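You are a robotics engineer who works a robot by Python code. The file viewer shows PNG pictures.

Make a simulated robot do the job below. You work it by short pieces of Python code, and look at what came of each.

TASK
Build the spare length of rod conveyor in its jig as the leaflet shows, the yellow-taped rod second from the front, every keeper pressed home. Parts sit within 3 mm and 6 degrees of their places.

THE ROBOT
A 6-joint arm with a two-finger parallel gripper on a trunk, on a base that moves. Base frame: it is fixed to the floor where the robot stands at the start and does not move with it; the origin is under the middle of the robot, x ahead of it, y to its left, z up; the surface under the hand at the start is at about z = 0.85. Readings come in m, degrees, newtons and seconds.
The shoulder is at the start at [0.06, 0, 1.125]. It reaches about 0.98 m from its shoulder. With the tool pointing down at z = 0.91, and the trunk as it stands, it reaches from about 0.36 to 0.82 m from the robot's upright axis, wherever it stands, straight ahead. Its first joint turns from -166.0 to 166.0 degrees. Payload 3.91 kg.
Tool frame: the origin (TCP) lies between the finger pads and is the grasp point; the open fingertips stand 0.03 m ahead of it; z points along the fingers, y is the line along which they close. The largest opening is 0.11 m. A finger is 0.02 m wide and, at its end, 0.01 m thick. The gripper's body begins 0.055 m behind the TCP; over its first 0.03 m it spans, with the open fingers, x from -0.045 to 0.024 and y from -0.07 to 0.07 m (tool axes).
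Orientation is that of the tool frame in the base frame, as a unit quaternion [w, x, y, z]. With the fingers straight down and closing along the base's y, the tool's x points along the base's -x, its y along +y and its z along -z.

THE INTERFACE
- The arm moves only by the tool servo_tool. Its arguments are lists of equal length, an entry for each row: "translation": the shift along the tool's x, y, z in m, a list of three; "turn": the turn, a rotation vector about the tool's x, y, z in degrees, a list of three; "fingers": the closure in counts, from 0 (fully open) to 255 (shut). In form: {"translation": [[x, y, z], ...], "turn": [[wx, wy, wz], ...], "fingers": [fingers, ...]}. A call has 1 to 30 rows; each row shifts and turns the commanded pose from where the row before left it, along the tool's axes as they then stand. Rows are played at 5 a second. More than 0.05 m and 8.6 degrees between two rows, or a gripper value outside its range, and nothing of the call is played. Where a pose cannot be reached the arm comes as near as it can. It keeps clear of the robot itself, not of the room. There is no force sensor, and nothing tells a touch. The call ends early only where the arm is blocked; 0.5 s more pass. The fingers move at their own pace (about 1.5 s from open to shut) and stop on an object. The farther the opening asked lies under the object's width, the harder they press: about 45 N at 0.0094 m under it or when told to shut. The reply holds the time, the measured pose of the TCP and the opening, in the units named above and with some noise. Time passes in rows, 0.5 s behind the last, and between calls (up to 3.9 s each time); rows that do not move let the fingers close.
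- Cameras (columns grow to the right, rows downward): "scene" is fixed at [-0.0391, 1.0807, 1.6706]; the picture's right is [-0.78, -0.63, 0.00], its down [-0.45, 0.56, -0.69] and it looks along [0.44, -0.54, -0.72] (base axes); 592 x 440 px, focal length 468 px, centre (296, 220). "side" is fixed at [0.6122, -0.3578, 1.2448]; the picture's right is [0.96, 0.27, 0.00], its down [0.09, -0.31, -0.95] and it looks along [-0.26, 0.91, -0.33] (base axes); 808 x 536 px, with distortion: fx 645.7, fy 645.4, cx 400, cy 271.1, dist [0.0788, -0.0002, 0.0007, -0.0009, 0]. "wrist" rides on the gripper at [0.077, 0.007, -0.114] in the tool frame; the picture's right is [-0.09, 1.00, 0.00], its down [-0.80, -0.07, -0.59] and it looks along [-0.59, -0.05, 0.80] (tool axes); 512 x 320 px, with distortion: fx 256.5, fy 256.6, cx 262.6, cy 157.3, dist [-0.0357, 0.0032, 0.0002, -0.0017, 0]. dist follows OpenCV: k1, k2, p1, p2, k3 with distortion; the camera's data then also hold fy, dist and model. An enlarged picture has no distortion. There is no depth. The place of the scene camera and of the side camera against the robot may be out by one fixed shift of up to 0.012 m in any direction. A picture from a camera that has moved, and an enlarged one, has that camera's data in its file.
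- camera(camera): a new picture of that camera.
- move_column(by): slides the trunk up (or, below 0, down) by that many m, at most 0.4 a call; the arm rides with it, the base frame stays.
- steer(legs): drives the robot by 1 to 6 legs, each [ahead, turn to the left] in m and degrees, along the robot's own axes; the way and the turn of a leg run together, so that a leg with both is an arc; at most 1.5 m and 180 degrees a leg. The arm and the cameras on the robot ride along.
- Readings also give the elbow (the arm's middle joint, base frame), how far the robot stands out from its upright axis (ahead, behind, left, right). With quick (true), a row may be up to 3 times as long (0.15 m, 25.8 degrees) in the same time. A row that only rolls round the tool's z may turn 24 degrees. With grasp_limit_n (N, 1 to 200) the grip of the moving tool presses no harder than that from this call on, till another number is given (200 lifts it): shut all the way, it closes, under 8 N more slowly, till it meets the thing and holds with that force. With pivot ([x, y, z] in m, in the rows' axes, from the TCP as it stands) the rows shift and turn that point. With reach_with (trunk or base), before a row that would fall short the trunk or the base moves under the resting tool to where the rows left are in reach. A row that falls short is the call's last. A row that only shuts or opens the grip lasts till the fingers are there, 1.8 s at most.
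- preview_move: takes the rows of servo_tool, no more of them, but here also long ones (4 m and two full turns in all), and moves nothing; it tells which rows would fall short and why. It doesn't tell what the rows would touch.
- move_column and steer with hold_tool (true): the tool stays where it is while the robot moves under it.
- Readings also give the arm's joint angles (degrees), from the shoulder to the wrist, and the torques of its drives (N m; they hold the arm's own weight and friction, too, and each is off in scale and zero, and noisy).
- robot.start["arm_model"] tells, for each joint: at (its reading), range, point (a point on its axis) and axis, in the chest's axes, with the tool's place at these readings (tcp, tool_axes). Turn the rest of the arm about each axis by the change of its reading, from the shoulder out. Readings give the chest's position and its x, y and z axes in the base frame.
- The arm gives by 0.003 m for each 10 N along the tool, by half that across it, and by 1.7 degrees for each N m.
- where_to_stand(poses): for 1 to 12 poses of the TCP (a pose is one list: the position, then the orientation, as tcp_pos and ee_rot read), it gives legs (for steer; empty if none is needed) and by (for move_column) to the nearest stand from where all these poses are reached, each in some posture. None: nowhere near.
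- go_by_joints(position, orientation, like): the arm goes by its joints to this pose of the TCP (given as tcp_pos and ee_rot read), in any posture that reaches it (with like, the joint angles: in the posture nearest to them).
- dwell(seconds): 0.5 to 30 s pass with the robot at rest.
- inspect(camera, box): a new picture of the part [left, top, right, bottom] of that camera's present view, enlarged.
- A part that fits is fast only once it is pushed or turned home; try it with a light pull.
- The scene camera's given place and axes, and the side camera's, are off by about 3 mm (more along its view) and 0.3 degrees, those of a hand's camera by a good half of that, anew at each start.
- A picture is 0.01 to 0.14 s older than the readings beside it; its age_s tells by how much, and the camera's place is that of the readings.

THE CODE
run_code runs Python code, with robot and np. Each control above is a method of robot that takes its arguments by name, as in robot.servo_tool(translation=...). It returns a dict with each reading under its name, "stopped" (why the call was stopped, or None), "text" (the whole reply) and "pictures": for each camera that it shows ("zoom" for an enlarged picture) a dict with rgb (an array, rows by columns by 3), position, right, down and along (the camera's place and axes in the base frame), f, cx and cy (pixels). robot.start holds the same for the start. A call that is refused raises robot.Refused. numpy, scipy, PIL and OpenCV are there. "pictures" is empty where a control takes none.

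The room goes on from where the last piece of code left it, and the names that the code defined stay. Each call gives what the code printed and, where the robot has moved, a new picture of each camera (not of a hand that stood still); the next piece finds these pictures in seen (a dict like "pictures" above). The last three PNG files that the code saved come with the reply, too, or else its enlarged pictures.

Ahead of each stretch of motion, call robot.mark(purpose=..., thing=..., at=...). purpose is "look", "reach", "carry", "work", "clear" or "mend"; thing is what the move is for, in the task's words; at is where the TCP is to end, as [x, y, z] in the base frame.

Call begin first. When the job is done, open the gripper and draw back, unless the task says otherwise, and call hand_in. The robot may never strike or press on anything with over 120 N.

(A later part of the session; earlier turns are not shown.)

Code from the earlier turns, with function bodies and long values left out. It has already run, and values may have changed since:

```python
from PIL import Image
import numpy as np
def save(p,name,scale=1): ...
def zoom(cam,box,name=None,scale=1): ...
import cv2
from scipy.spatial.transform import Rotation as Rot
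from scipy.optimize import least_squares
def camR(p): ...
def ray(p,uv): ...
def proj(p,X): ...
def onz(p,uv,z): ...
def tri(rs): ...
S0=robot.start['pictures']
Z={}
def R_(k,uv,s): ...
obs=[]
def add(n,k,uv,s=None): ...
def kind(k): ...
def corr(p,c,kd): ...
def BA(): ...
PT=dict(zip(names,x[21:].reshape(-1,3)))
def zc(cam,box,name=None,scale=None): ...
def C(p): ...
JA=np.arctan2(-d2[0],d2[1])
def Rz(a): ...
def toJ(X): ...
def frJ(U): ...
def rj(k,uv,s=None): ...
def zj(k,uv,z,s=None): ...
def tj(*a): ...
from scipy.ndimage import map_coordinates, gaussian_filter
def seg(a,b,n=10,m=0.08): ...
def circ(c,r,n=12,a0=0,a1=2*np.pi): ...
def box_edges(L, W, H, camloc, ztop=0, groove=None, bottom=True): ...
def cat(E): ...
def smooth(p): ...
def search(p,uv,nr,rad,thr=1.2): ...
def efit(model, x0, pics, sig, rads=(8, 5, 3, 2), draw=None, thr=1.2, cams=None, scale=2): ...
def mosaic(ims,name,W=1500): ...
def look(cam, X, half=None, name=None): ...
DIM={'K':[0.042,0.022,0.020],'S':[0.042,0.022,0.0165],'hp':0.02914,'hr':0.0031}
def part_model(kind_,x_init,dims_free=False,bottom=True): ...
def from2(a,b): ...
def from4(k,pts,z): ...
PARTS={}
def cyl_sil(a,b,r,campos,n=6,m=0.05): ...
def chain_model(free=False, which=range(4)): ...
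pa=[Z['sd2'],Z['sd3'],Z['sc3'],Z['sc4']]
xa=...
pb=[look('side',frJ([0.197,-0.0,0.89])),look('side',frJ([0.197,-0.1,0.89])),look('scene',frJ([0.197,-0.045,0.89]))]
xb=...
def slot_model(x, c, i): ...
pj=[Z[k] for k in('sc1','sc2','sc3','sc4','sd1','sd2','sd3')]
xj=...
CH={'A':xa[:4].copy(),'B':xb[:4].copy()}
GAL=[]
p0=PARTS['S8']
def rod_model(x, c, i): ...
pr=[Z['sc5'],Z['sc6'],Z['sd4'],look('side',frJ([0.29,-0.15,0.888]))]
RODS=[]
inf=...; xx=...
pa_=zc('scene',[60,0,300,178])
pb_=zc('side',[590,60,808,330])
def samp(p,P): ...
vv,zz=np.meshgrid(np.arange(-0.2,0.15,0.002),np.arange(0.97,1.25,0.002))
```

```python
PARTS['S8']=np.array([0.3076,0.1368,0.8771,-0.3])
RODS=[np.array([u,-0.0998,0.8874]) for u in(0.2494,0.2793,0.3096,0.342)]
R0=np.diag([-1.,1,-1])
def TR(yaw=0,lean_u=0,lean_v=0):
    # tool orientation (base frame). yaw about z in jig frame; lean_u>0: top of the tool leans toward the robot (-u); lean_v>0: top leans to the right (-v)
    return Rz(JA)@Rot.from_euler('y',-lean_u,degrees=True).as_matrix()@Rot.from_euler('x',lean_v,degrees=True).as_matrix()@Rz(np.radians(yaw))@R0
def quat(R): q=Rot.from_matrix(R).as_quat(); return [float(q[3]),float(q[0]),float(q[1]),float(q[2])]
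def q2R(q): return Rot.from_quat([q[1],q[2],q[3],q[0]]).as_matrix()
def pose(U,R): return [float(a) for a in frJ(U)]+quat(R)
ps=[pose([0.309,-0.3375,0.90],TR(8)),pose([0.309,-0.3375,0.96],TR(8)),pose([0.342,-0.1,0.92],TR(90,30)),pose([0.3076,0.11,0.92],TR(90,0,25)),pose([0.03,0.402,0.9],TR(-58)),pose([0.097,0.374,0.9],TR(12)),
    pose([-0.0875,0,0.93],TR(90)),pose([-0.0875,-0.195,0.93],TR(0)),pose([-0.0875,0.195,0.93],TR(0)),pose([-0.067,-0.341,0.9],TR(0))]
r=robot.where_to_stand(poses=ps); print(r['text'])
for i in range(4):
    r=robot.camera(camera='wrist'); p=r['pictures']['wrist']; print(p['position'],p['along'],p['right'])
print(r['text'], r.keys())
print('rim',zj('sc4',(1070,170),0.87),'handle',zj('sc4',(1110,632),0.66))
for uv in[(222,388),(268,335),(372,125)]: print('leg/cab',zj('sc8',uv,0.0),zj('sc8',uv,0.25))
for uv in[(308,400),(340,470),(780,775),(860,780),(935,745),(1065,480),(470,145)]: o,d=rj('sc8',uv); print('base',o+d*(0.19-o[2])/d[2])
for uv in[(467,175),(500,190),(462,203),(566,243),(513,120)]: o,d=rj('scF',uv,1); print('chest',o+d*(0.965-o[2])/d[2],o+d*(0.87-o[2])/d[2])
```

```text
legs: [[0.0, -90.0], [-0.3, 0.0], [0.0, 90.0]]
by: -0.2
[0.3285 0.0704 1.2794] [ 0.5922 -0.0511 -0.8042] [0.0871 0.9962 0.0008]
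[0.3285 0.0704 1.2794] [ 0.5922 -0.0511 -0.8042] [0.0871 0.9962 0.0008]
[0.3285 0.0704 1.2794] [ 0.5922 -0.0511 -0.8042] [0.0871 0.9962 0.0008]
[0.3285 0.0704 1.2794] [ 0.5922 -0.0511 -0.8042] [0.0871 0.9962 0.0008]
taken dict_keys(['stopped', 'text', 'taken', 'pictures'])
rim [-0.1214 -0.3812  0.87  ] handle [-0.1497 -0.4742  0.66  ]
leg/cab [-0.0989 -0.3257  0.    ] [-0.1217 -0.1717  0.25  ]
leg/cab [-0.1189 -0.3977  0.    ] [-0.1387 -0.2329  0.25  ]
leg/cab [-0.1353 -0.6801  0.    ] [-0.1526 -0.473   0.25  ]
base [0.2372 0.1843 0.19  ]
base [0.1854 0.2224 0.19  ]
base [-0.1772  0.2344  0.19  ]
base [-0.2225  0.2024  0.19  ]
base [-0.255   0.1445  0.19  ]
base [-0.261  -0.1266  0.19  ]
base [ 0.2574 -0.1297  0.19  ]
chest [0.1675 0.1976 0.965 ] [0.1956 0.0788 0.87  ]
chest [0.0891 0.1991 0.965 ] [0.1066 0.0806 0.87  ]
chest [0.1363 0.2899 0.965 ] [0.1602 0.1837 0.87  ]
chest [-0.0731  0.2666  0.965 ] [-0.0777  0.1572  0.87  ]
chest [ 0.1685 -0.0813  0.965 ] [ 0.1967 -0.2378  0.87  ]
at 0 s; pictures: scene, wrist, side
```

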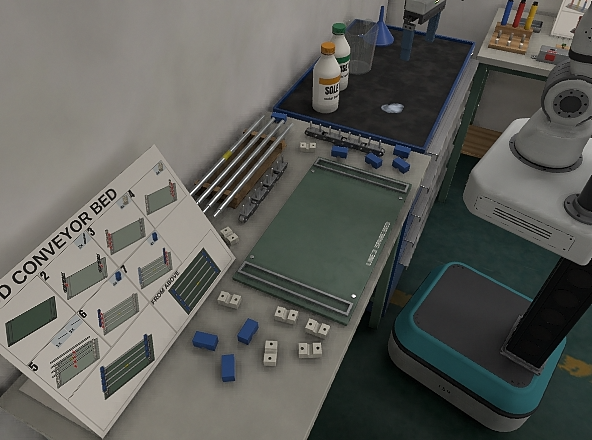

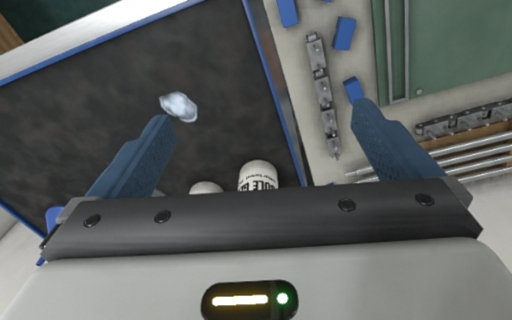

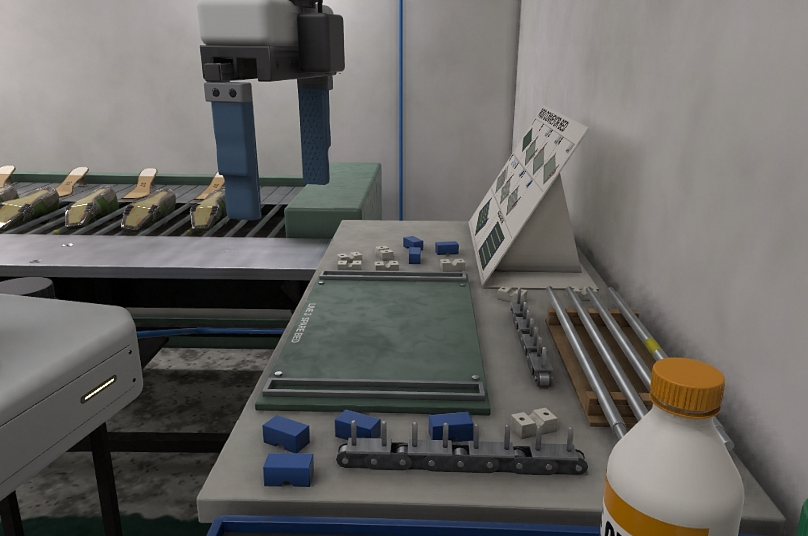

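```python
AM=robot.start['arm_model']; JI=[0,1,3,4,5,6]
AX=np.array(AM['axis']); PTJ=np.array(AM['point']); AT=np.array(AM['at']); RNG=np.array(AM['range'])
def fk(q,full=False):
    R=np.eye(3); t=np.zeros(3); pts=[]
    for j in JI:
        pts.append(R@PTJ[j]+t)
        Rj=Rot.from_rotvec(AX[j]/np.linalg.norm(AX[j])*np.radians(q[j]-AT[j])).as_matrix()
        t=t+R@(PTJ[j]-Rj@PTJ[j]); R=R@Rj
    p=R@np.array(AM['tcp'])+t; Rt=R@np.array(AM['tool_axes']).T
    return (p,Rt,pts) if full else (p,Rt)
def ik(X,R,base,q0=None):
    # base=(x,y,heading rad,chest z)
    Rb=Rz(base[2]); Xl=Rb.T@(np.array(X)-[base[0],base[1],base[3]]); Rl=Rb.T@R
    if q0 is None:
        az=np.degrees(np.arctan2(Xl[1],Xl[0]-0.06)); yaw=np.degrees(np.arctan2(-Rl[1,0],-Rl[0,0]))
        q0=np.array([-az,30,0,90,0,60,az-yaw])
    def f(y):
        q=np.array(q0,float); q[JI]=y; p,Rt=fk(q); return np.concatenate([(p-Xl)*1000,Rot.from_matrix(Rt.T@Rl).as_rotvec()*200])
    s=least_squares(f,np.clip(np.array(q0,float)[JI],RNG[JI,0]+.01,RNG[JI,1]-.01),bounds=(RNG[JI,0],RNG[JI,1])); q=np.array(q0,float); q[JI]=s.x
    return q,np.linalg.norm(s.fun)
tests={'K5':([0.309,-0.3375,0.90],TR(8)),'K5up':([0.309,-0.3375,0.96],TR(8)),'Y':([0.342,-0.1,0.92],TR(90,30)),'Y-':([0.342,-0.1,0.92],TR(-90,30)),'S8':([0.3076,0.125,0.9],TR(90,0,25)),'S8-':([0.3076,0.125,0.9],TR(-90,0,25)),'K8':([0.03,0.402,0.9],TR(-58)),'K7':([0.097,0.374,0.9],TR(12)),
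 'rod1':([-0.0875,0,0.93],TR(90)),'fR':([-0.0875,-0.195,0.93],TR(0)),'fRup':([-0.0875,-0.195,1.0],TR(0)),'fL':([-0.0875,0.195,0.93],TR(0)),'K1':([-0.067,-0.341,0.9],TR(0)),'mid':([-0.08,-0.08,0.99],TR(0))}
for bu,bv in[(-0.45,-0.09),(-0.43,-0.09)]:
    B=frJ([bu,bv,0]); base=(B[0],B[1],JA,1.125); print(bu,bv,B)
    for n,(U,R) in tests.items():
        q,e=ik(frJ(U),R,base); print('  ',n,np.round(q),round(e,1))
# near-reach check with the robot's own test, in the present stand (same place relative to the chest)
def rows_to(P0,R0_,P1,R1):
    return (R0_.T@(P1-P0)).tolist(), np.degrees(Rot.from_matrix(R0_.T@R1).as_rotvec()).tolist()
Pn=np.array(robot.start['tcp_pos']); Rn=q2R(robot.start['ee_rot'])
for d,y,z,yaw in[(0.3625,0.09,0.93,90),(0.3625,0.09,0.93,-90),(0.3625,-0.1,0.92,0),(0.34,-0.1,0.92,0),(0.34,0.09,0.93,90),(0.36,0,0.98,0),(0.34,0,0.98,0),(0.759,-0.2475,0.90,8),(0.759,-0.2475,0.97,8)]:
    t,w=rows_to(Pn,Rn,np.array([d,y,z]),Rz(np.radians(yaw))@R0)
    print(d,y,z,yaw,robot.preview_move(translation=[t],turn=[w],fingers=[0])['text'][:300].replace('\n',' '))
```

```text
-0.45 -0.09 [-0.0549  0.2586  0.    ]
   K5 [ 19.  70.   0.  44.   0.  65. -27.] 0.0
   K5up [ 19.  66.   0.  44.   0.  70. -27.] 0.0
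   Y [  1.  53.   0.  82.   2.  15. -93.] 0.0
   Y- [ 1. 53.  0. 82.  2. 15. 87.] 0.0
   S8 [-10.  65.   0.  58.  30.  56. -97.] 0.0
   S8- [-10.  65.   0.  58.  30.  56.  83.] 0.0
   K8 [-50.  55.   0.  78.  -0.  48. 108.] 0.0
   K7 [-44.  58.   0.  70.  -0.  52.  32.] 0.0
   rod1 [-17.  22.   0. 143.   0.  15. -73.] 0.0
   fR [ 19.  22.   0. 142.   0.  15. -19.] 0.0
   fRup [ 19.  10.   0. 141.   0.  29. -19.] 0.0
   fL [-43.  29.   0. 126.  -0.  24.  43.] 0.0
   K1 [ 38.  33.   0. 127.  -0.  20. -38.] 0.0
   mid [ -2.  11.   0. 143.  -0.  26.   2.] 0.0
-0.43 -0.09 [-0.0354  0.2631  0.    ]
   K5 [ 20.  66.   0.  53.   0.  61. -28.] 0.0
   K5up [ 20.  62.   0.  53.  -0.  66. -28.] 0.0
   Y [  1.  51.   0.  87.   2.  12. -93.] 0.0
   Y- [ 1. 51.  0. 87.  2. 12. 87.] 0.0
   S8 [-11.  62.   0.  65.  32.  53. -99.] 0.0
   S8- [-11.  62.   0.  65.  32.  53.  81.] 0.0
   K8 [-51.  53.   0.  81.  -0.  46. 109.] 0.0
   K7 [-45.  56.   0.  75.  -0.  49.  33.] 0.0
   rod1 [-18.  20.   0. 146.  -0.  13. -72.] 0.0
   fR [ 20.  21.   0. 146.   0.  14. -20.] 0.0
   fRup [ 20.   8.   0. 144.  -0.  28. -20.] 0.0
   fL [-45.  28.   0. 129.  -0.  23.  45.] 0.0
   K1 [ 40.  32.   0. 130.  -0.  18. -40.] 0.0
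   mid [ -2.   9.   0. 146.   0.  25.   2.] 0.0
0.3625 0.09 0.93 90 every row is in reach
0.3625 0.09 0.93 -90 every row is in reach
0.3625 -0.1 0.92 0 every row is in reach
0.34 -0.1 0.92 0 every row is in reach
0.34 0.09 0.93 90 every row is in reach
0.36 0 0.98 0 every row is in reach
0.34 0 0.98 0 would fall short: row 1 (row 1: joint 3 at its end (1 is at the shoulder); short by 0.017 m and 0.0 degrees; the last pose is in reach with the trunk moved by -0.05 m; with reach_with the robot looks for a place from which the rows are in reach)
0.759 -0.2475 0.9 8 every row is in reach
0.759 -0.2475 0.97 8 every row is in reach
at 0 s; pictures: scene, wrist, side
```

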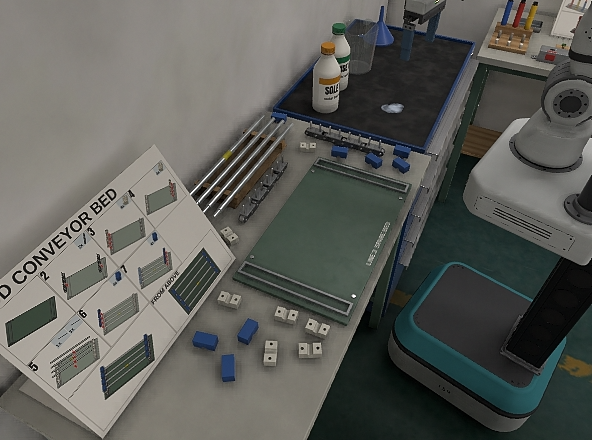

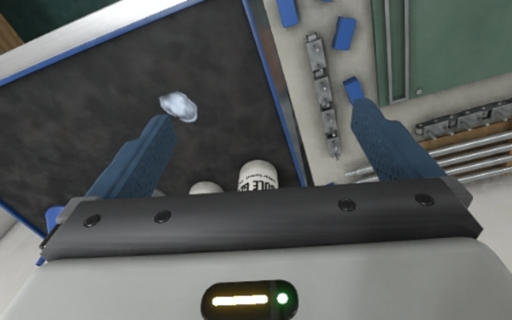

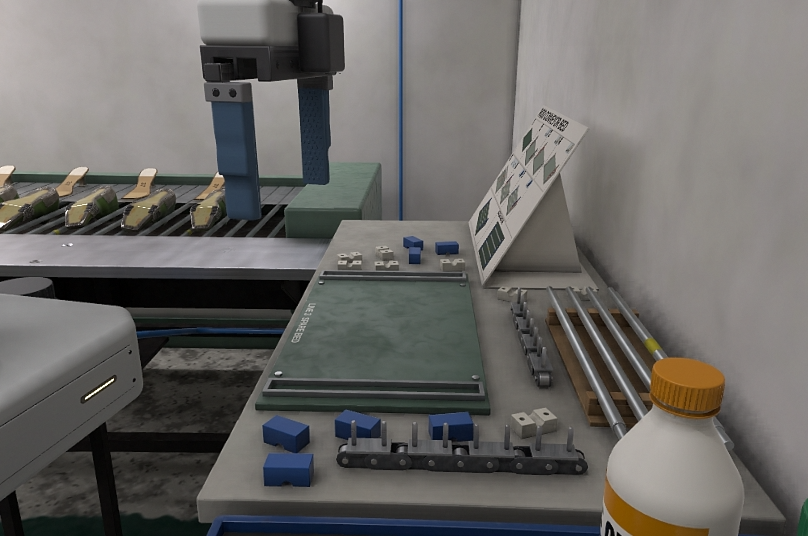

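```python
Z['w2']=zc('wrist',[30,60,510,320],'a.png')
Z['w3']=zc('wrist',[150,60,370,197])
T0=np.array(robot.start['tcp_pos'])
# rail corners: (sx,sy,top) in tool axes
RO=[('sd5',(248,168),(1,-1,1)),('sd5',(496,168),(-1,-1,1)),('sd5',(500,290),(-1,-1,0)),('sc7',(408,114),(-1,1,1)),('sc7',(632,180),(1,1,1)),('sc7',(609,293),(1,1,0)),('sc7',(392,224),(-1,1,0)),('sc7',(886,103),(1,-1,0))]
def f(y):
    r=[]
    for k,uv,(sx,sy,tp) in RO:
        p=Z[k]; s=1.5 if p['kind']=='side' else 2
        r.append(proj(C(p),T0+y[:3]+R0@[sx*y[3],sy*y[4],-0.055-tp*y[5]])[0]-np.array(uv)/s)
    return np.concatenate(r)
s=least_squares(f,[0,0,0,0.023,0.06,0.02],x_scale=0.001); print(s.x,s.fun)
RAIL=s.x.copy()
def overlay(p,P,name=None,scale=2,col=(255,0,0),im=None):
    if im is None: im=cv2.resize(p['rgb'].astype(np.uint8),None,fx=scale,fy=scale,interpolation=cv2.INTER_CUBIC)
    for q in proj(C(p),P)*scale:
        if np.all(np.abs(q)<1e4): cv2.circle(im,(int(q[0]*16-8),int(q[1]*16-8)),20,col,-1,cv2.LINE_AA,4)
    if name: Image.fromarray(im).save(name)
    return im
def finger_pts(g):
    E=[]
    for s in(-1,1):
        for yy in(g/2,g/2+0.01):
            E+=[seg((-.01,s*yy,.03),(.01,s*yy,.03),8,0),seg((-.01,s*yy,.03),(-.01,s*yy,0),8,0),seg((.01,s*yy,.03),(.01,s*yy,0),8,0)]
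    return cat(E)[0]
FP=finger_pts(0.11)@R0.T+T0+RAIL[:3]
overlay(Z['sd5'],FP,'b.png',1.5); overlay(Z['w2'],FP,'a.png',2); overlay(Z['sc7'],FP,'c.png',2)
```

```text
[ 0.0004 -0.0042  0.0003  0.0231  0.0543  0.0199] [-0.5176 -0.3389 -1.4225 -0.8826  1.2074  0.8732  0.0884  1.0812  0.2037  1.0509  1.1277 -1.0136 -0.734  -0.0805 -1.9447 -0.6977]
at 0 s; pictures: b.png, a.png, c.png
```

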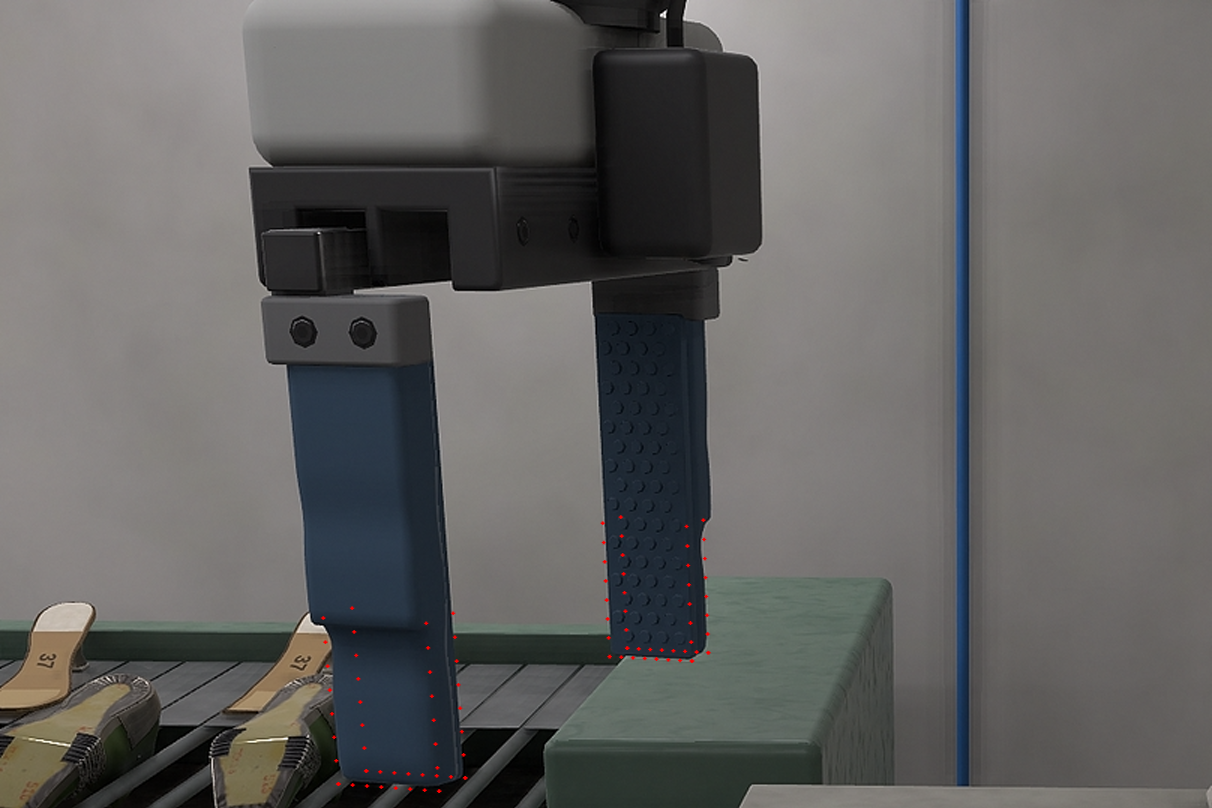

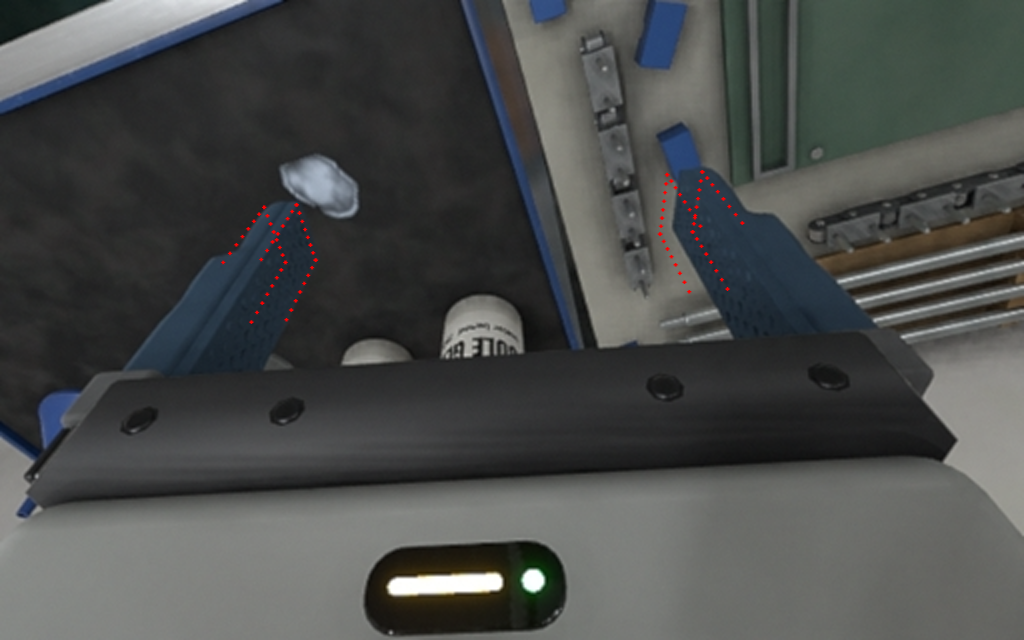

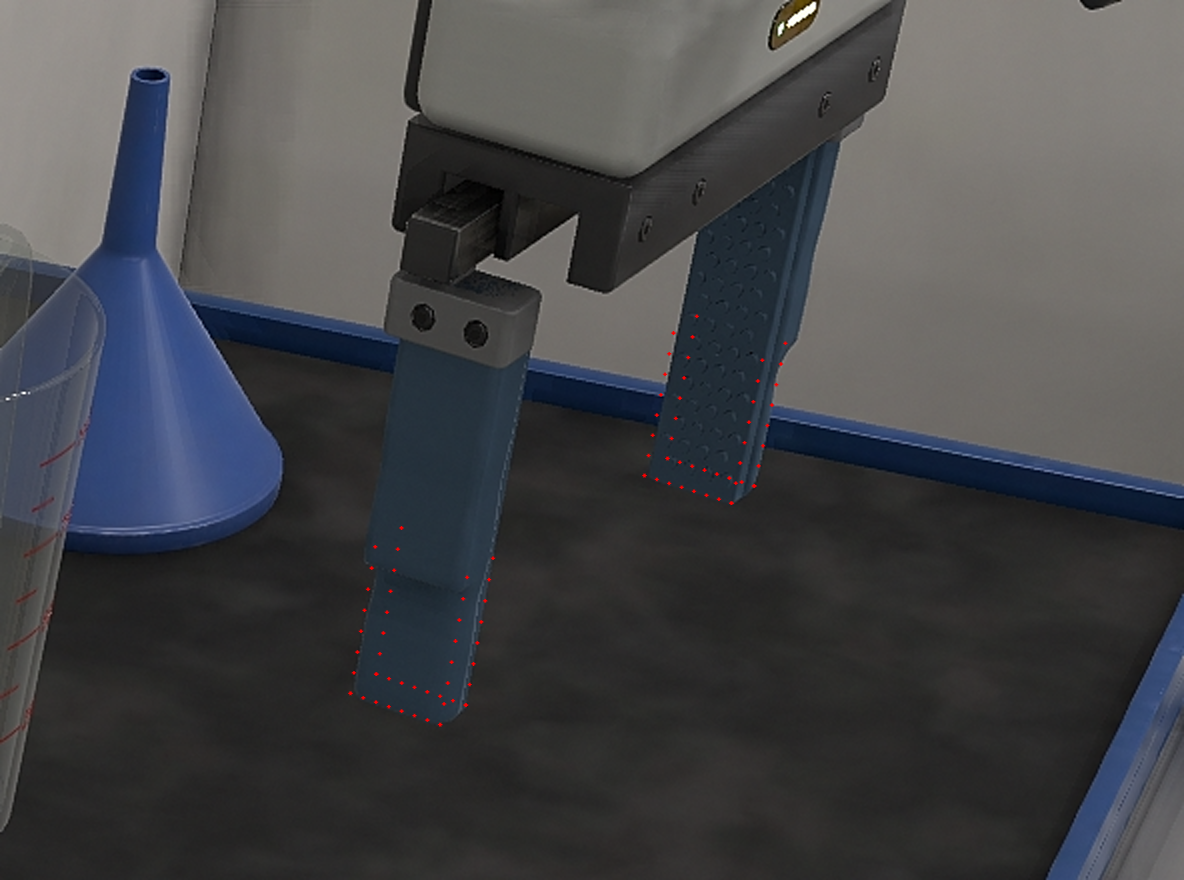

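```python
# wrist camera's nominal mount from the start readings
pw=S0['wrist']; Rn=q2R(robot.start['ee_rot']); print(robot.start['ee_rot'],robot.start['tcp_pos'])
MN_p=Rn.T@(np.array(pw['position'])-T0); MN_R=Rn.T@camR(pw); print(MN_p); print(MN_R)
wobs=[(n,k,uv) for n,k,uv in obs if k[0]=='w']
GS=[('w2',(140,420),(-1,1)),('w2',(286,411),(-1,0)),('w2',(665,386),(1,0)),('w2',(829,376),(1,1)),('sc7',(647,229),(1,1)),('sc7',(699,191),(1,0)),('sc7',(825,103),(-1,0)),('sc7',(875,70),(-1,1))]
RO2=RO+[('w2',(868,331),(1,1,0)),('w2',(956,440),(1,1,1)),('w2',(128,372),(1,-1,0)),('w2',(27,495),(1,-1,1))]
FT=[('w2',(301,204),(0.0095,-0.055,0.0295)),('w2',(318,257),(-0.0095,-0.055,0.0295)),('w2',(680,174),(0.0095,0.055,0.0295)),('w2',(672,230),(-0.0095,0.055,0.0295))]
def wcam(p,Pt,Rt,m):
    q=dict(p); q['position']=Pt+Rt@(MN_p+m[:3]); R=Rt@MN_R@Rot.from_rotvec(m[3:]).as_matrix(); q['right'],q['down'],q['along']=R.T; return q
def f(y):
    Pt=T0+y[:3]; Rt=Rot.from_rotvec(y[3:6]).as_matrix()@Rn; m=y[6:12]; a,b,h,sx_,s0,s1,sz=y[12:19]
    def cam(k): return wcam(Z[k],Pt,Rt,m) if k[0]=='w' else C(Z[k])
    def sc(k): return 1.5 if k[:2]=='sd' else 2
    r=[proj(cam(k),PT[n])[0]-uv for n,k,uv in wobs]
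    r+=[(proj(cam(k),Pt+Rt@[sx*a,sy*b,-0.055-tp*h])[0]-np.array(uv)/sc(k))*0.6 for k,uv,(sx,sy,tp) in RO2]
    r+=[proj(cam(k),Pt+Rt@[sx_,sy*(s1 if o else s0),sz])[0]-np.array(uv)/sc(k) for k,uv,(sy,o) in GS]
    r+=[(proj(cam(k),Pt+Rt@X)[0]-np.array(uv)/sc(k))*0.6 for k,uv,X in FT]
    return np.concatenate(r+[y[3:6]/np.radians(0.15)*0.5,y[6:9]/0.002*0.5,y[9:12]/np.radians(0.2)*0.5])
s=least_squares(f,[0,-0.004,0,0,0,0,0,0,0,0,0,0,0.023,0.054,0.02,0.024,0.025,0.045,-0.063],x_scale=0.001)
y=s.x; print(y[:3]*1000,np.degrees(y[3:6]),y[6:9]*1000,np.degrees(y[9:12]),y[12:]); print(np.round(s.fun,1))
```

```text
[0.0, 0.0, 1.0, 0.0] [0.4058, 0.0651, 1.1677]
[ 0.0773  0.0053 -0.1117]
[[-0.0871 -0.8011 -0.5922]
 [ 0.9962 -0.0705 -0.0511]
 [-0.0008 -0.5944  0.8042]]
[-0.2788 -2.5073  0.7177] [0.2068 0.0142 0.0593] [-1.4429  1.8205  0.415 ] [ 0.1167 -0.0781  0.0759] [ 0.0231  0.0545  0.0196  0.0236  0.0253  0.0459 -0.064 ]
[-0.1 -0.1 -0.  -0.2  0.5  0.1  0.4  0.3  0.4 -0.2 -0.   0.3  0.5 -0.2  0.3 -0.3  0.2  0.   0.1 -0.4  0.1  0.3  0.4  0.9 -0.9  0.1 -0.9 -0.1 -0.1
 -0.2 -0.3  0.3  0.1 -0.4 -0.2 -0.2 -0.8 -0.5  0.8 -0.3 -0.1  1.2  0.2  1.2  0.8 -0.4 -0.6  0.1 -1.   0.1 -2.9 -0.8  0.5  1.  -2.5  1.5  0.2 -0.4
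  0.3 -0.5  0.6 -0.5  0.7  0.3  0.3  0.3 -0.5 -0.9  0.2 -0.2  0.2  0.6 -0.   0.   0.8 -0.3  1.1 -0.2 -0.5 -0.6 -0.3 -0.1  0.7  0.   0.2 -0.4  0.5
  0.1  0.3 -0.2  0.2]
at 0 s; pictures: none, as the robot has not moved
```

```python
MOUNT=y[6:12].copy(); GT=y[:3].copy(); GRIP=y[12:].copy()
def sim(legs,st=(-0.4551,-0.3543,-np.degrees(JA))):
    u,v,h=st
    for d,a in legs:
        for i in range(100): h+=a/200; u+=d/100*np.cos(np.radians(h)); v+=d/100*np.sin(np.radians(h)); h+=a/200
    return np.array([u,v,h])
s=least_squares(lambda z:(sim([[-0.08,z[0]],[z[1],0],[0,z[2]]])-[-0.46,-0.09,0])*[100,100,1],[90,0.3,-78]); z=s.x
legs=[[-0.08,round(z[0],1)],[round(z[1],3),0],[0,round(z[2],1)]]; print(legs)
robot.mark(purpose='reach',thing='chain',at=[float(a) for a in frJ([0.197,-0.044,0.897])])
r=robot.steer(legs=legs); print(r['text']); LAST=r
```

```text
[[-0.08, np.float64(92.8)], [np.float64(0.309), 0], [0, np.float64(-79.8)]]
clock: 10.4
tcp_pos: [0.3101, 0.4288, 1.1671]
ee_rot: [-0.001, -0.117, 0.993, 0.0]
finger_gap: 0.1098
joint angles: [-10.5, -3.5, 0.0, 123.9, 0.0, 59.6, 10.4]
joint torques: [-0.47, -10.04, 0.22, -5.72, 0.09, -0.02, 0.05]
elbow: [0.0002, 0.2936, 1.526]
trunk travel left (down, up): [-0.55, 0.06]
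robot x, y, heading: [-0.0723, 0.2738, 13.1]
stands out: [0.455, 0.26, 0.277, 0.263]
chest position: [-0.0705, 0.2729, 1.1241]
chest axes: [[0.9732, 0.2301, 0.0003], [-0.2301, 0.9732, 0.0003], [-0.0002, -0.0003, 1.0]]
at 10 s; pictures: scene, wrist, side
```

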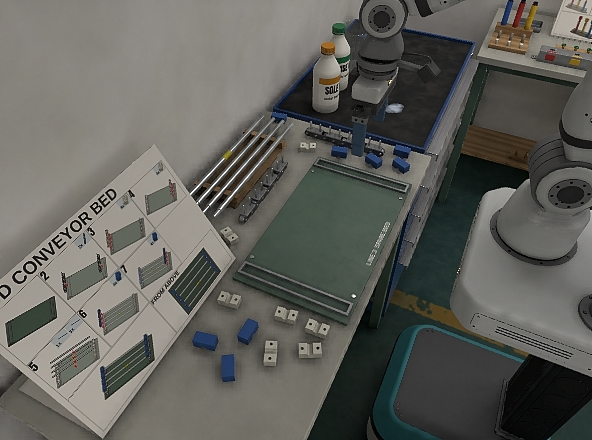

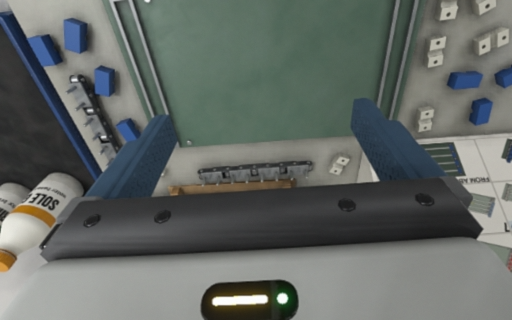

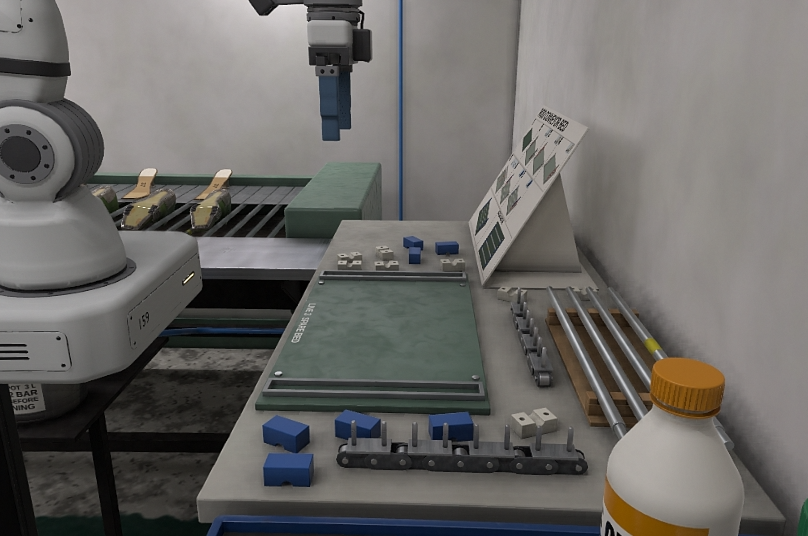

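```python
print(toJ(LAST['chest position']),LAST['ee_rot'],LAST['tcp_pos'])
pw=seen['wrist']; T1=np.array(LAST['tcp_pos']); R1=q2R(LAST['ee_rot'])
print(R1.T@(np.array(pw['position'])-T1), np.degrees(Rot.from_matrix(MN_R.T@R1.T@camR(pw)).as_rotvec()))
print({k:v for k,v in pw.items() if k!='rgb'})
Z['sd6']=zc('side',[220,0,440,146],'a.png'); Z['sc9']=zc('scene',[290,0,500,160],'b.png')
Z['w4']=zc('wrist',[0,0,256,160]);Z['w5']=zc('wrist',[256,0,512,160],'c.png');Z['w6']=zc('wrist',[170,100,370,225])
print({k:v for k,v in Z['w5'].items() if k!='rgb'})
```

```text
[-0.462  -0.0725  1.1241] [-0.001, -0.117, 0.993, 0.0] [0.3101, 0.4288, 1.1671]
[ 0.0777  0.0077 -0.1135] [-0.0584 -0.2046  0.0338]
{'position': array([0.233 , 0.4183, 1.2808]), 'right': array([-0.1442,  0.9895, -0.0017]), 'down': array([0.7962, 0.1171, 0.5936]), 'along': array([ 0.5876,  0.0844, -0.8047]), 'f': 256.5, 'cx': 262.6, 'cy': 157.3, 'fy': 256.6, 'dist': array([-0.0357,  0.0032,  0.0002, -0.0017,  0.    ]), 'model': 'radial', 'age_s': 0.043}
{'position': array([0.233 , 0.4183, 1.2808]), 'right': array([-0.1442,  0.9895, -0.0017]), 'down': array([0.7962, 0.1171, 0.5936]), 'along': array([ 0.5876,  0.0844, -0.8047]), 'f': 487.0, 'cx': 12.5, 'cy': 314.4, 'age_s': 0.043, 'kind': 'wrist'}
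at 10 s; pictures: a.png, b.png, c.png
```

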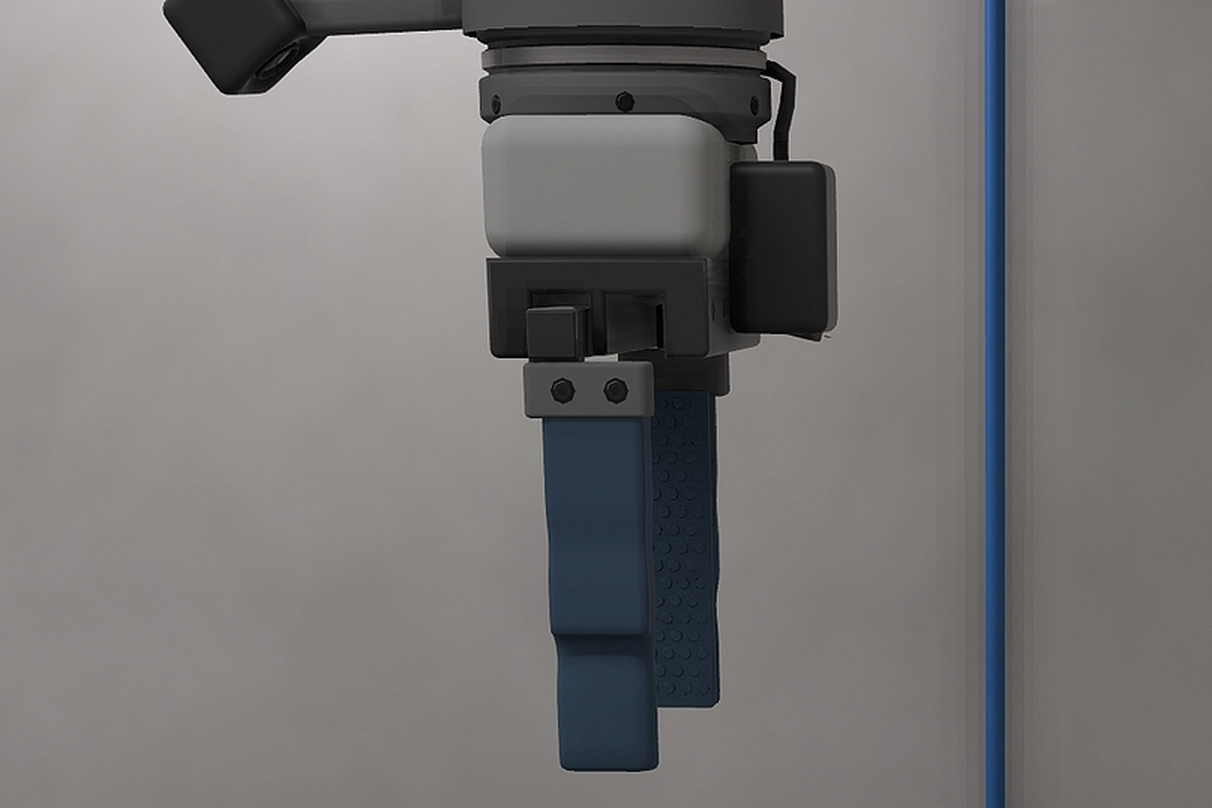

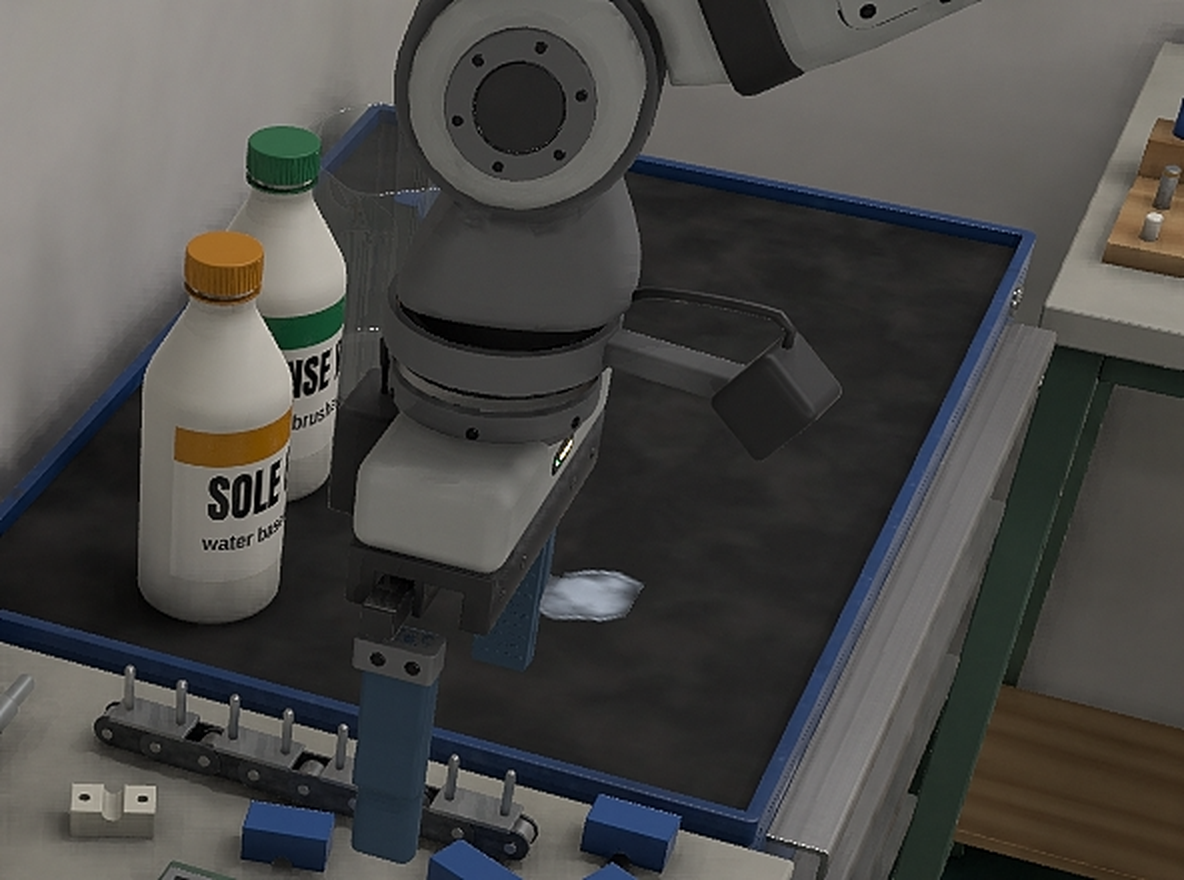

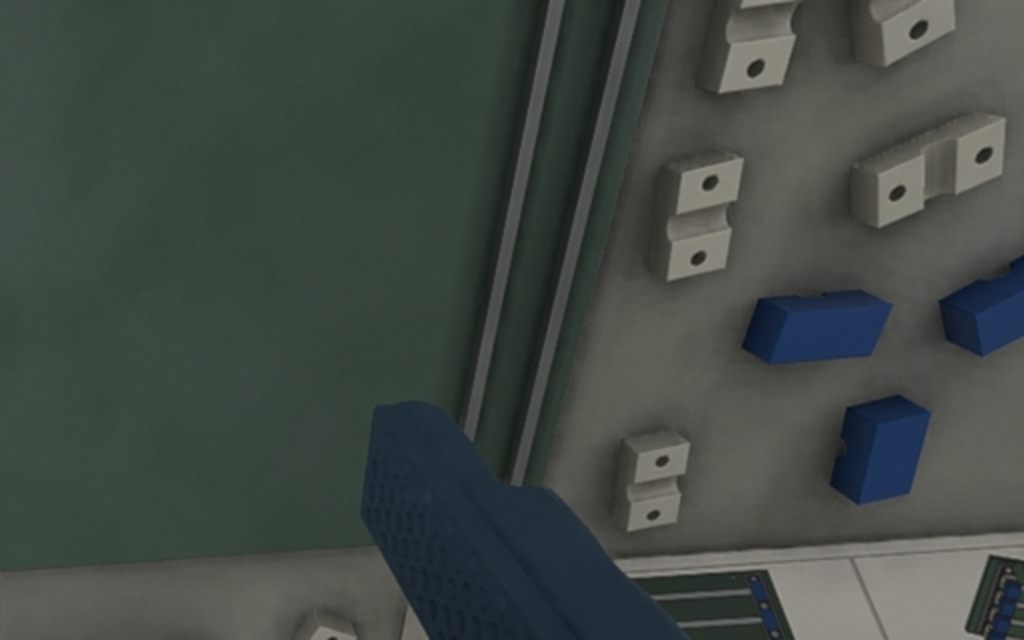

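```python
JIG=np.array([0,-0.0001,0.8782,0,0.2491,0.0316,0.2392,0.0212,0.3902])
def hidden_by_gripper(Xt,gap,campos_t):
    # Xt: points in tool frame; rough test whether the ray from the camera crosses fingers/body
    boxes=[((-0.012,gap/2-0.001,-0.056),(0.012,gap/2+0.016,0.003)),((-0.012,-gap/2-0.016,-0.056),(0.012,-gap/2+0.001,0.003)),
           ((-0.011,gap/2-0.0005,0.0),(0.011,gap/2+0.011,0.031)),((-0.011,-gap/2-0.011,0.0),(0.011,-gap/2+0.0005,0.031)),((-0.046,-0.06,-0.13),(0.025,0.06,-0.054))]
    return hit_boxes(Xt,campos_t,boxes)
def hit_boxes(Xt,o,boxes):
    d=Xt-o; h=np.zeros(len(Xt),bool); L=np.linalg.norm(d,axis=1)
    for lo,hi in boxes:
        with np.errstate(divide='ignore',invalid='ignore'):
            t0=(np.array(lo)-o)/d; t1=(np.array(hi)-o)/d
        tn=np.minimum(t0,t1).max(1); tf=np.maximum(t0,t1).min(1); h|=(tn<tf)&(tn<1-0.0005/L)&(tf>0)
    return h
def world_edges(c,parts=None,chains=None,slots=True):
    E=[]
    if slots: E.append(slot_model(JIG,c,0))
    for n in (PARTS if parts is None else parts):
        if n in('S8','K5') and parts is None: continue
        E.append(part_model(n[0],PARTS[n],bottom=False)(PARTS[n],c,0))
    for n in (CH if chains is None else chains): E.append(chain_model()(CH[n],c,0))
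    return cat(E)
def fit_wrist_pose(pics,Pt,Rt,gap,edges,rads=(6,4,3,2),sig=(0.002,0.3),draw=None,extra=None):
    # finds the tool pose (vision frame) from world edges seen in wrist pictures
    c0=[wcam(p,Pt,Rt,MOUNT) for p in pics]; P,T=edges(c0[0])
    vis=~hidden_by_gripper((P-Pt)@Rt,gap,MN_p+MOUNT[:3])&(((P-c0[0]['position'])@c0[0]['along'])>0.03)
    if extra is not None: vis&=~extra(P,c0[0])
    P,T=P[vis],T[vis]
    def m(x,c,i):
        Rd=Rot.from_rotvec(np.radians(x[3:])).as_matrix(); return (P-Pt-x[:3])@Rd+Pt,T@Rd
    x,inf=efit(m,np.zeros(6),pics,[sig[0]]*3+[sig[1]]*3,rads=rads,cams=c0,draw=draw,scale=1.4)
    return Pt+x[:3],Rot.from_rotvec(np.radians(x[3:])).as_matrix()@Rt,inf
def rv(R): return np.degrees(Rot.from_matrix(R).as_rotvec())
GAL=[]
Pa,Ra,inf=fit_wrist_pose([Z['w0'],Z['w1']],T0+GT,Rot.from_rotvec(y[3:6]).as_matrix()@Rn,0.11,world_edges,draw=True); print((Pa-T0)*1000,rv(Ra@Rn.T),inf)
Pb,Rb,inf=fit_wrist_pose([Z['w4'],Z['w5'],Z['w6']],T1+GT,R1,0.11,world_edges,rads=(8,6,4,3,2),draw=True); print((Pb-T1)*1000,rv(Rb@R1.T),inf)
mosaic(GAL,'a.png')
RO1=[('sd6',(486,258),(1,-1,1)),('sd6',(707,260),(-1,-1,1)),('sd6',(706,357),(-1,-1,0)),('sd6',(491,357),(1,-1,0)),('sc9',(351,547),(-1,1,1)),('sc9',(494,573),(1,1,1)),('sc9',(484,634),(1,1,0)),('sc9',(345,601),(-1,1,0))]
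HS=[('sd6',(563,390),(1,-1)),('sd6',(615,391),(-1,-1)),('sc9',(378,659),(-1,1)),('sc9',(413,668),(1,1))]
HS0=[('sd5',(303,331),(1,-1)),('sd5',(363,332),(-1,-1)),('sc7',(423,317),(-1,1)),('sc7',(476,333),(1,1))]
def f(y):
    r=[]
    for (ro,hs,Pt,Rt) in((RO,HS0,T0+y[:3],Rot.from_rotvec(y[3:6]).as_matrix()@Rn),(RO1,HS,T1+y[6:9],Rot.from_rotvec(y[9:12]).as_matrix()@R1)):
        for k,uv,(sx,sy,tp) in ro: r.append(proj(C(Z[k]),Pt+Rt@[sx*y[12],sy*y[13],-0.055-tp*y[14]])[0]-np.array(uv)/(1.5 if k[:2]=='sd' else 2))
        for k,uv,(sx,sy) in hs: r.append(proj(C(Z[k]),Pt+Rt@[sx*y[15],sy*y[16],y[17]])[0]-np.array(uv)/(1.5 if k[:2]=='sd' else 2))
    return np.concatenate(r+[y[3:6]/np.radians(.3),y[9:12]/np.radians(.3)])
s=least_squares(f,[0]*12+[.023,.0545,.02,.0055,.07,-.048],x_scale=.001); yy=s.x; print(yy[:3]*1000,np.degrees(yy[3:6]),yy[6:9]*1000,np.degrees(yy[9:12]),yy[12:],np.round(s.fun,1))
```

```text
[-1.7814 -2.0832  0.974 ] [ 0.0447 -0.2423  0.0974] {'n': 562, 'med': 0.24, 'inl': 0.9, 'sd': array([0.0004, 0.0003, 0.0003, 0.061 , 0.0641, 0.0129])}
[-1.7887 -1.9985  1.7342] [ 0.1614 -0.0115  0.0383] {'n': 927, 'med': 0.2, 'inl': 0.93, 'sd': array([0.0001, 0.0001, 0.    , 0.0136, 0.0225, 0.0064])}
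[-0.1923 -3.0207  0.5399] [0.0598 0.1121 0.0095] [-2.0956 -1.6874  1.3866] [-0.0916  0.2865 -0.0238] [ 0.023   0.0543  0.0197  0.0055  0.0709 -0.0487] [ 0.5 -0.8 -1.6 -1.   0.8 -0.1  0.2  2.1 -0.1  1.6  0.9 -0.8 -0.5  0.6 -2.1 -0.2 -0.2  0.6 -0.6  0.7 -0.  -1.5 -0.2 -1.3  0.5 -0.2 -0.7 -0.9  1.3
  0.5 -0.3 -0.3 -0.7 -1.9  0.6  2.7  1.7  0.6 -0.2 -0.7 -0.6  0.6  0.1  0.2 -0.3 -0.1 -0.6 -0.2  0.2  0.4  0.  -0.3  1.  -0.1]
at 10 s; pictures: a.png
```

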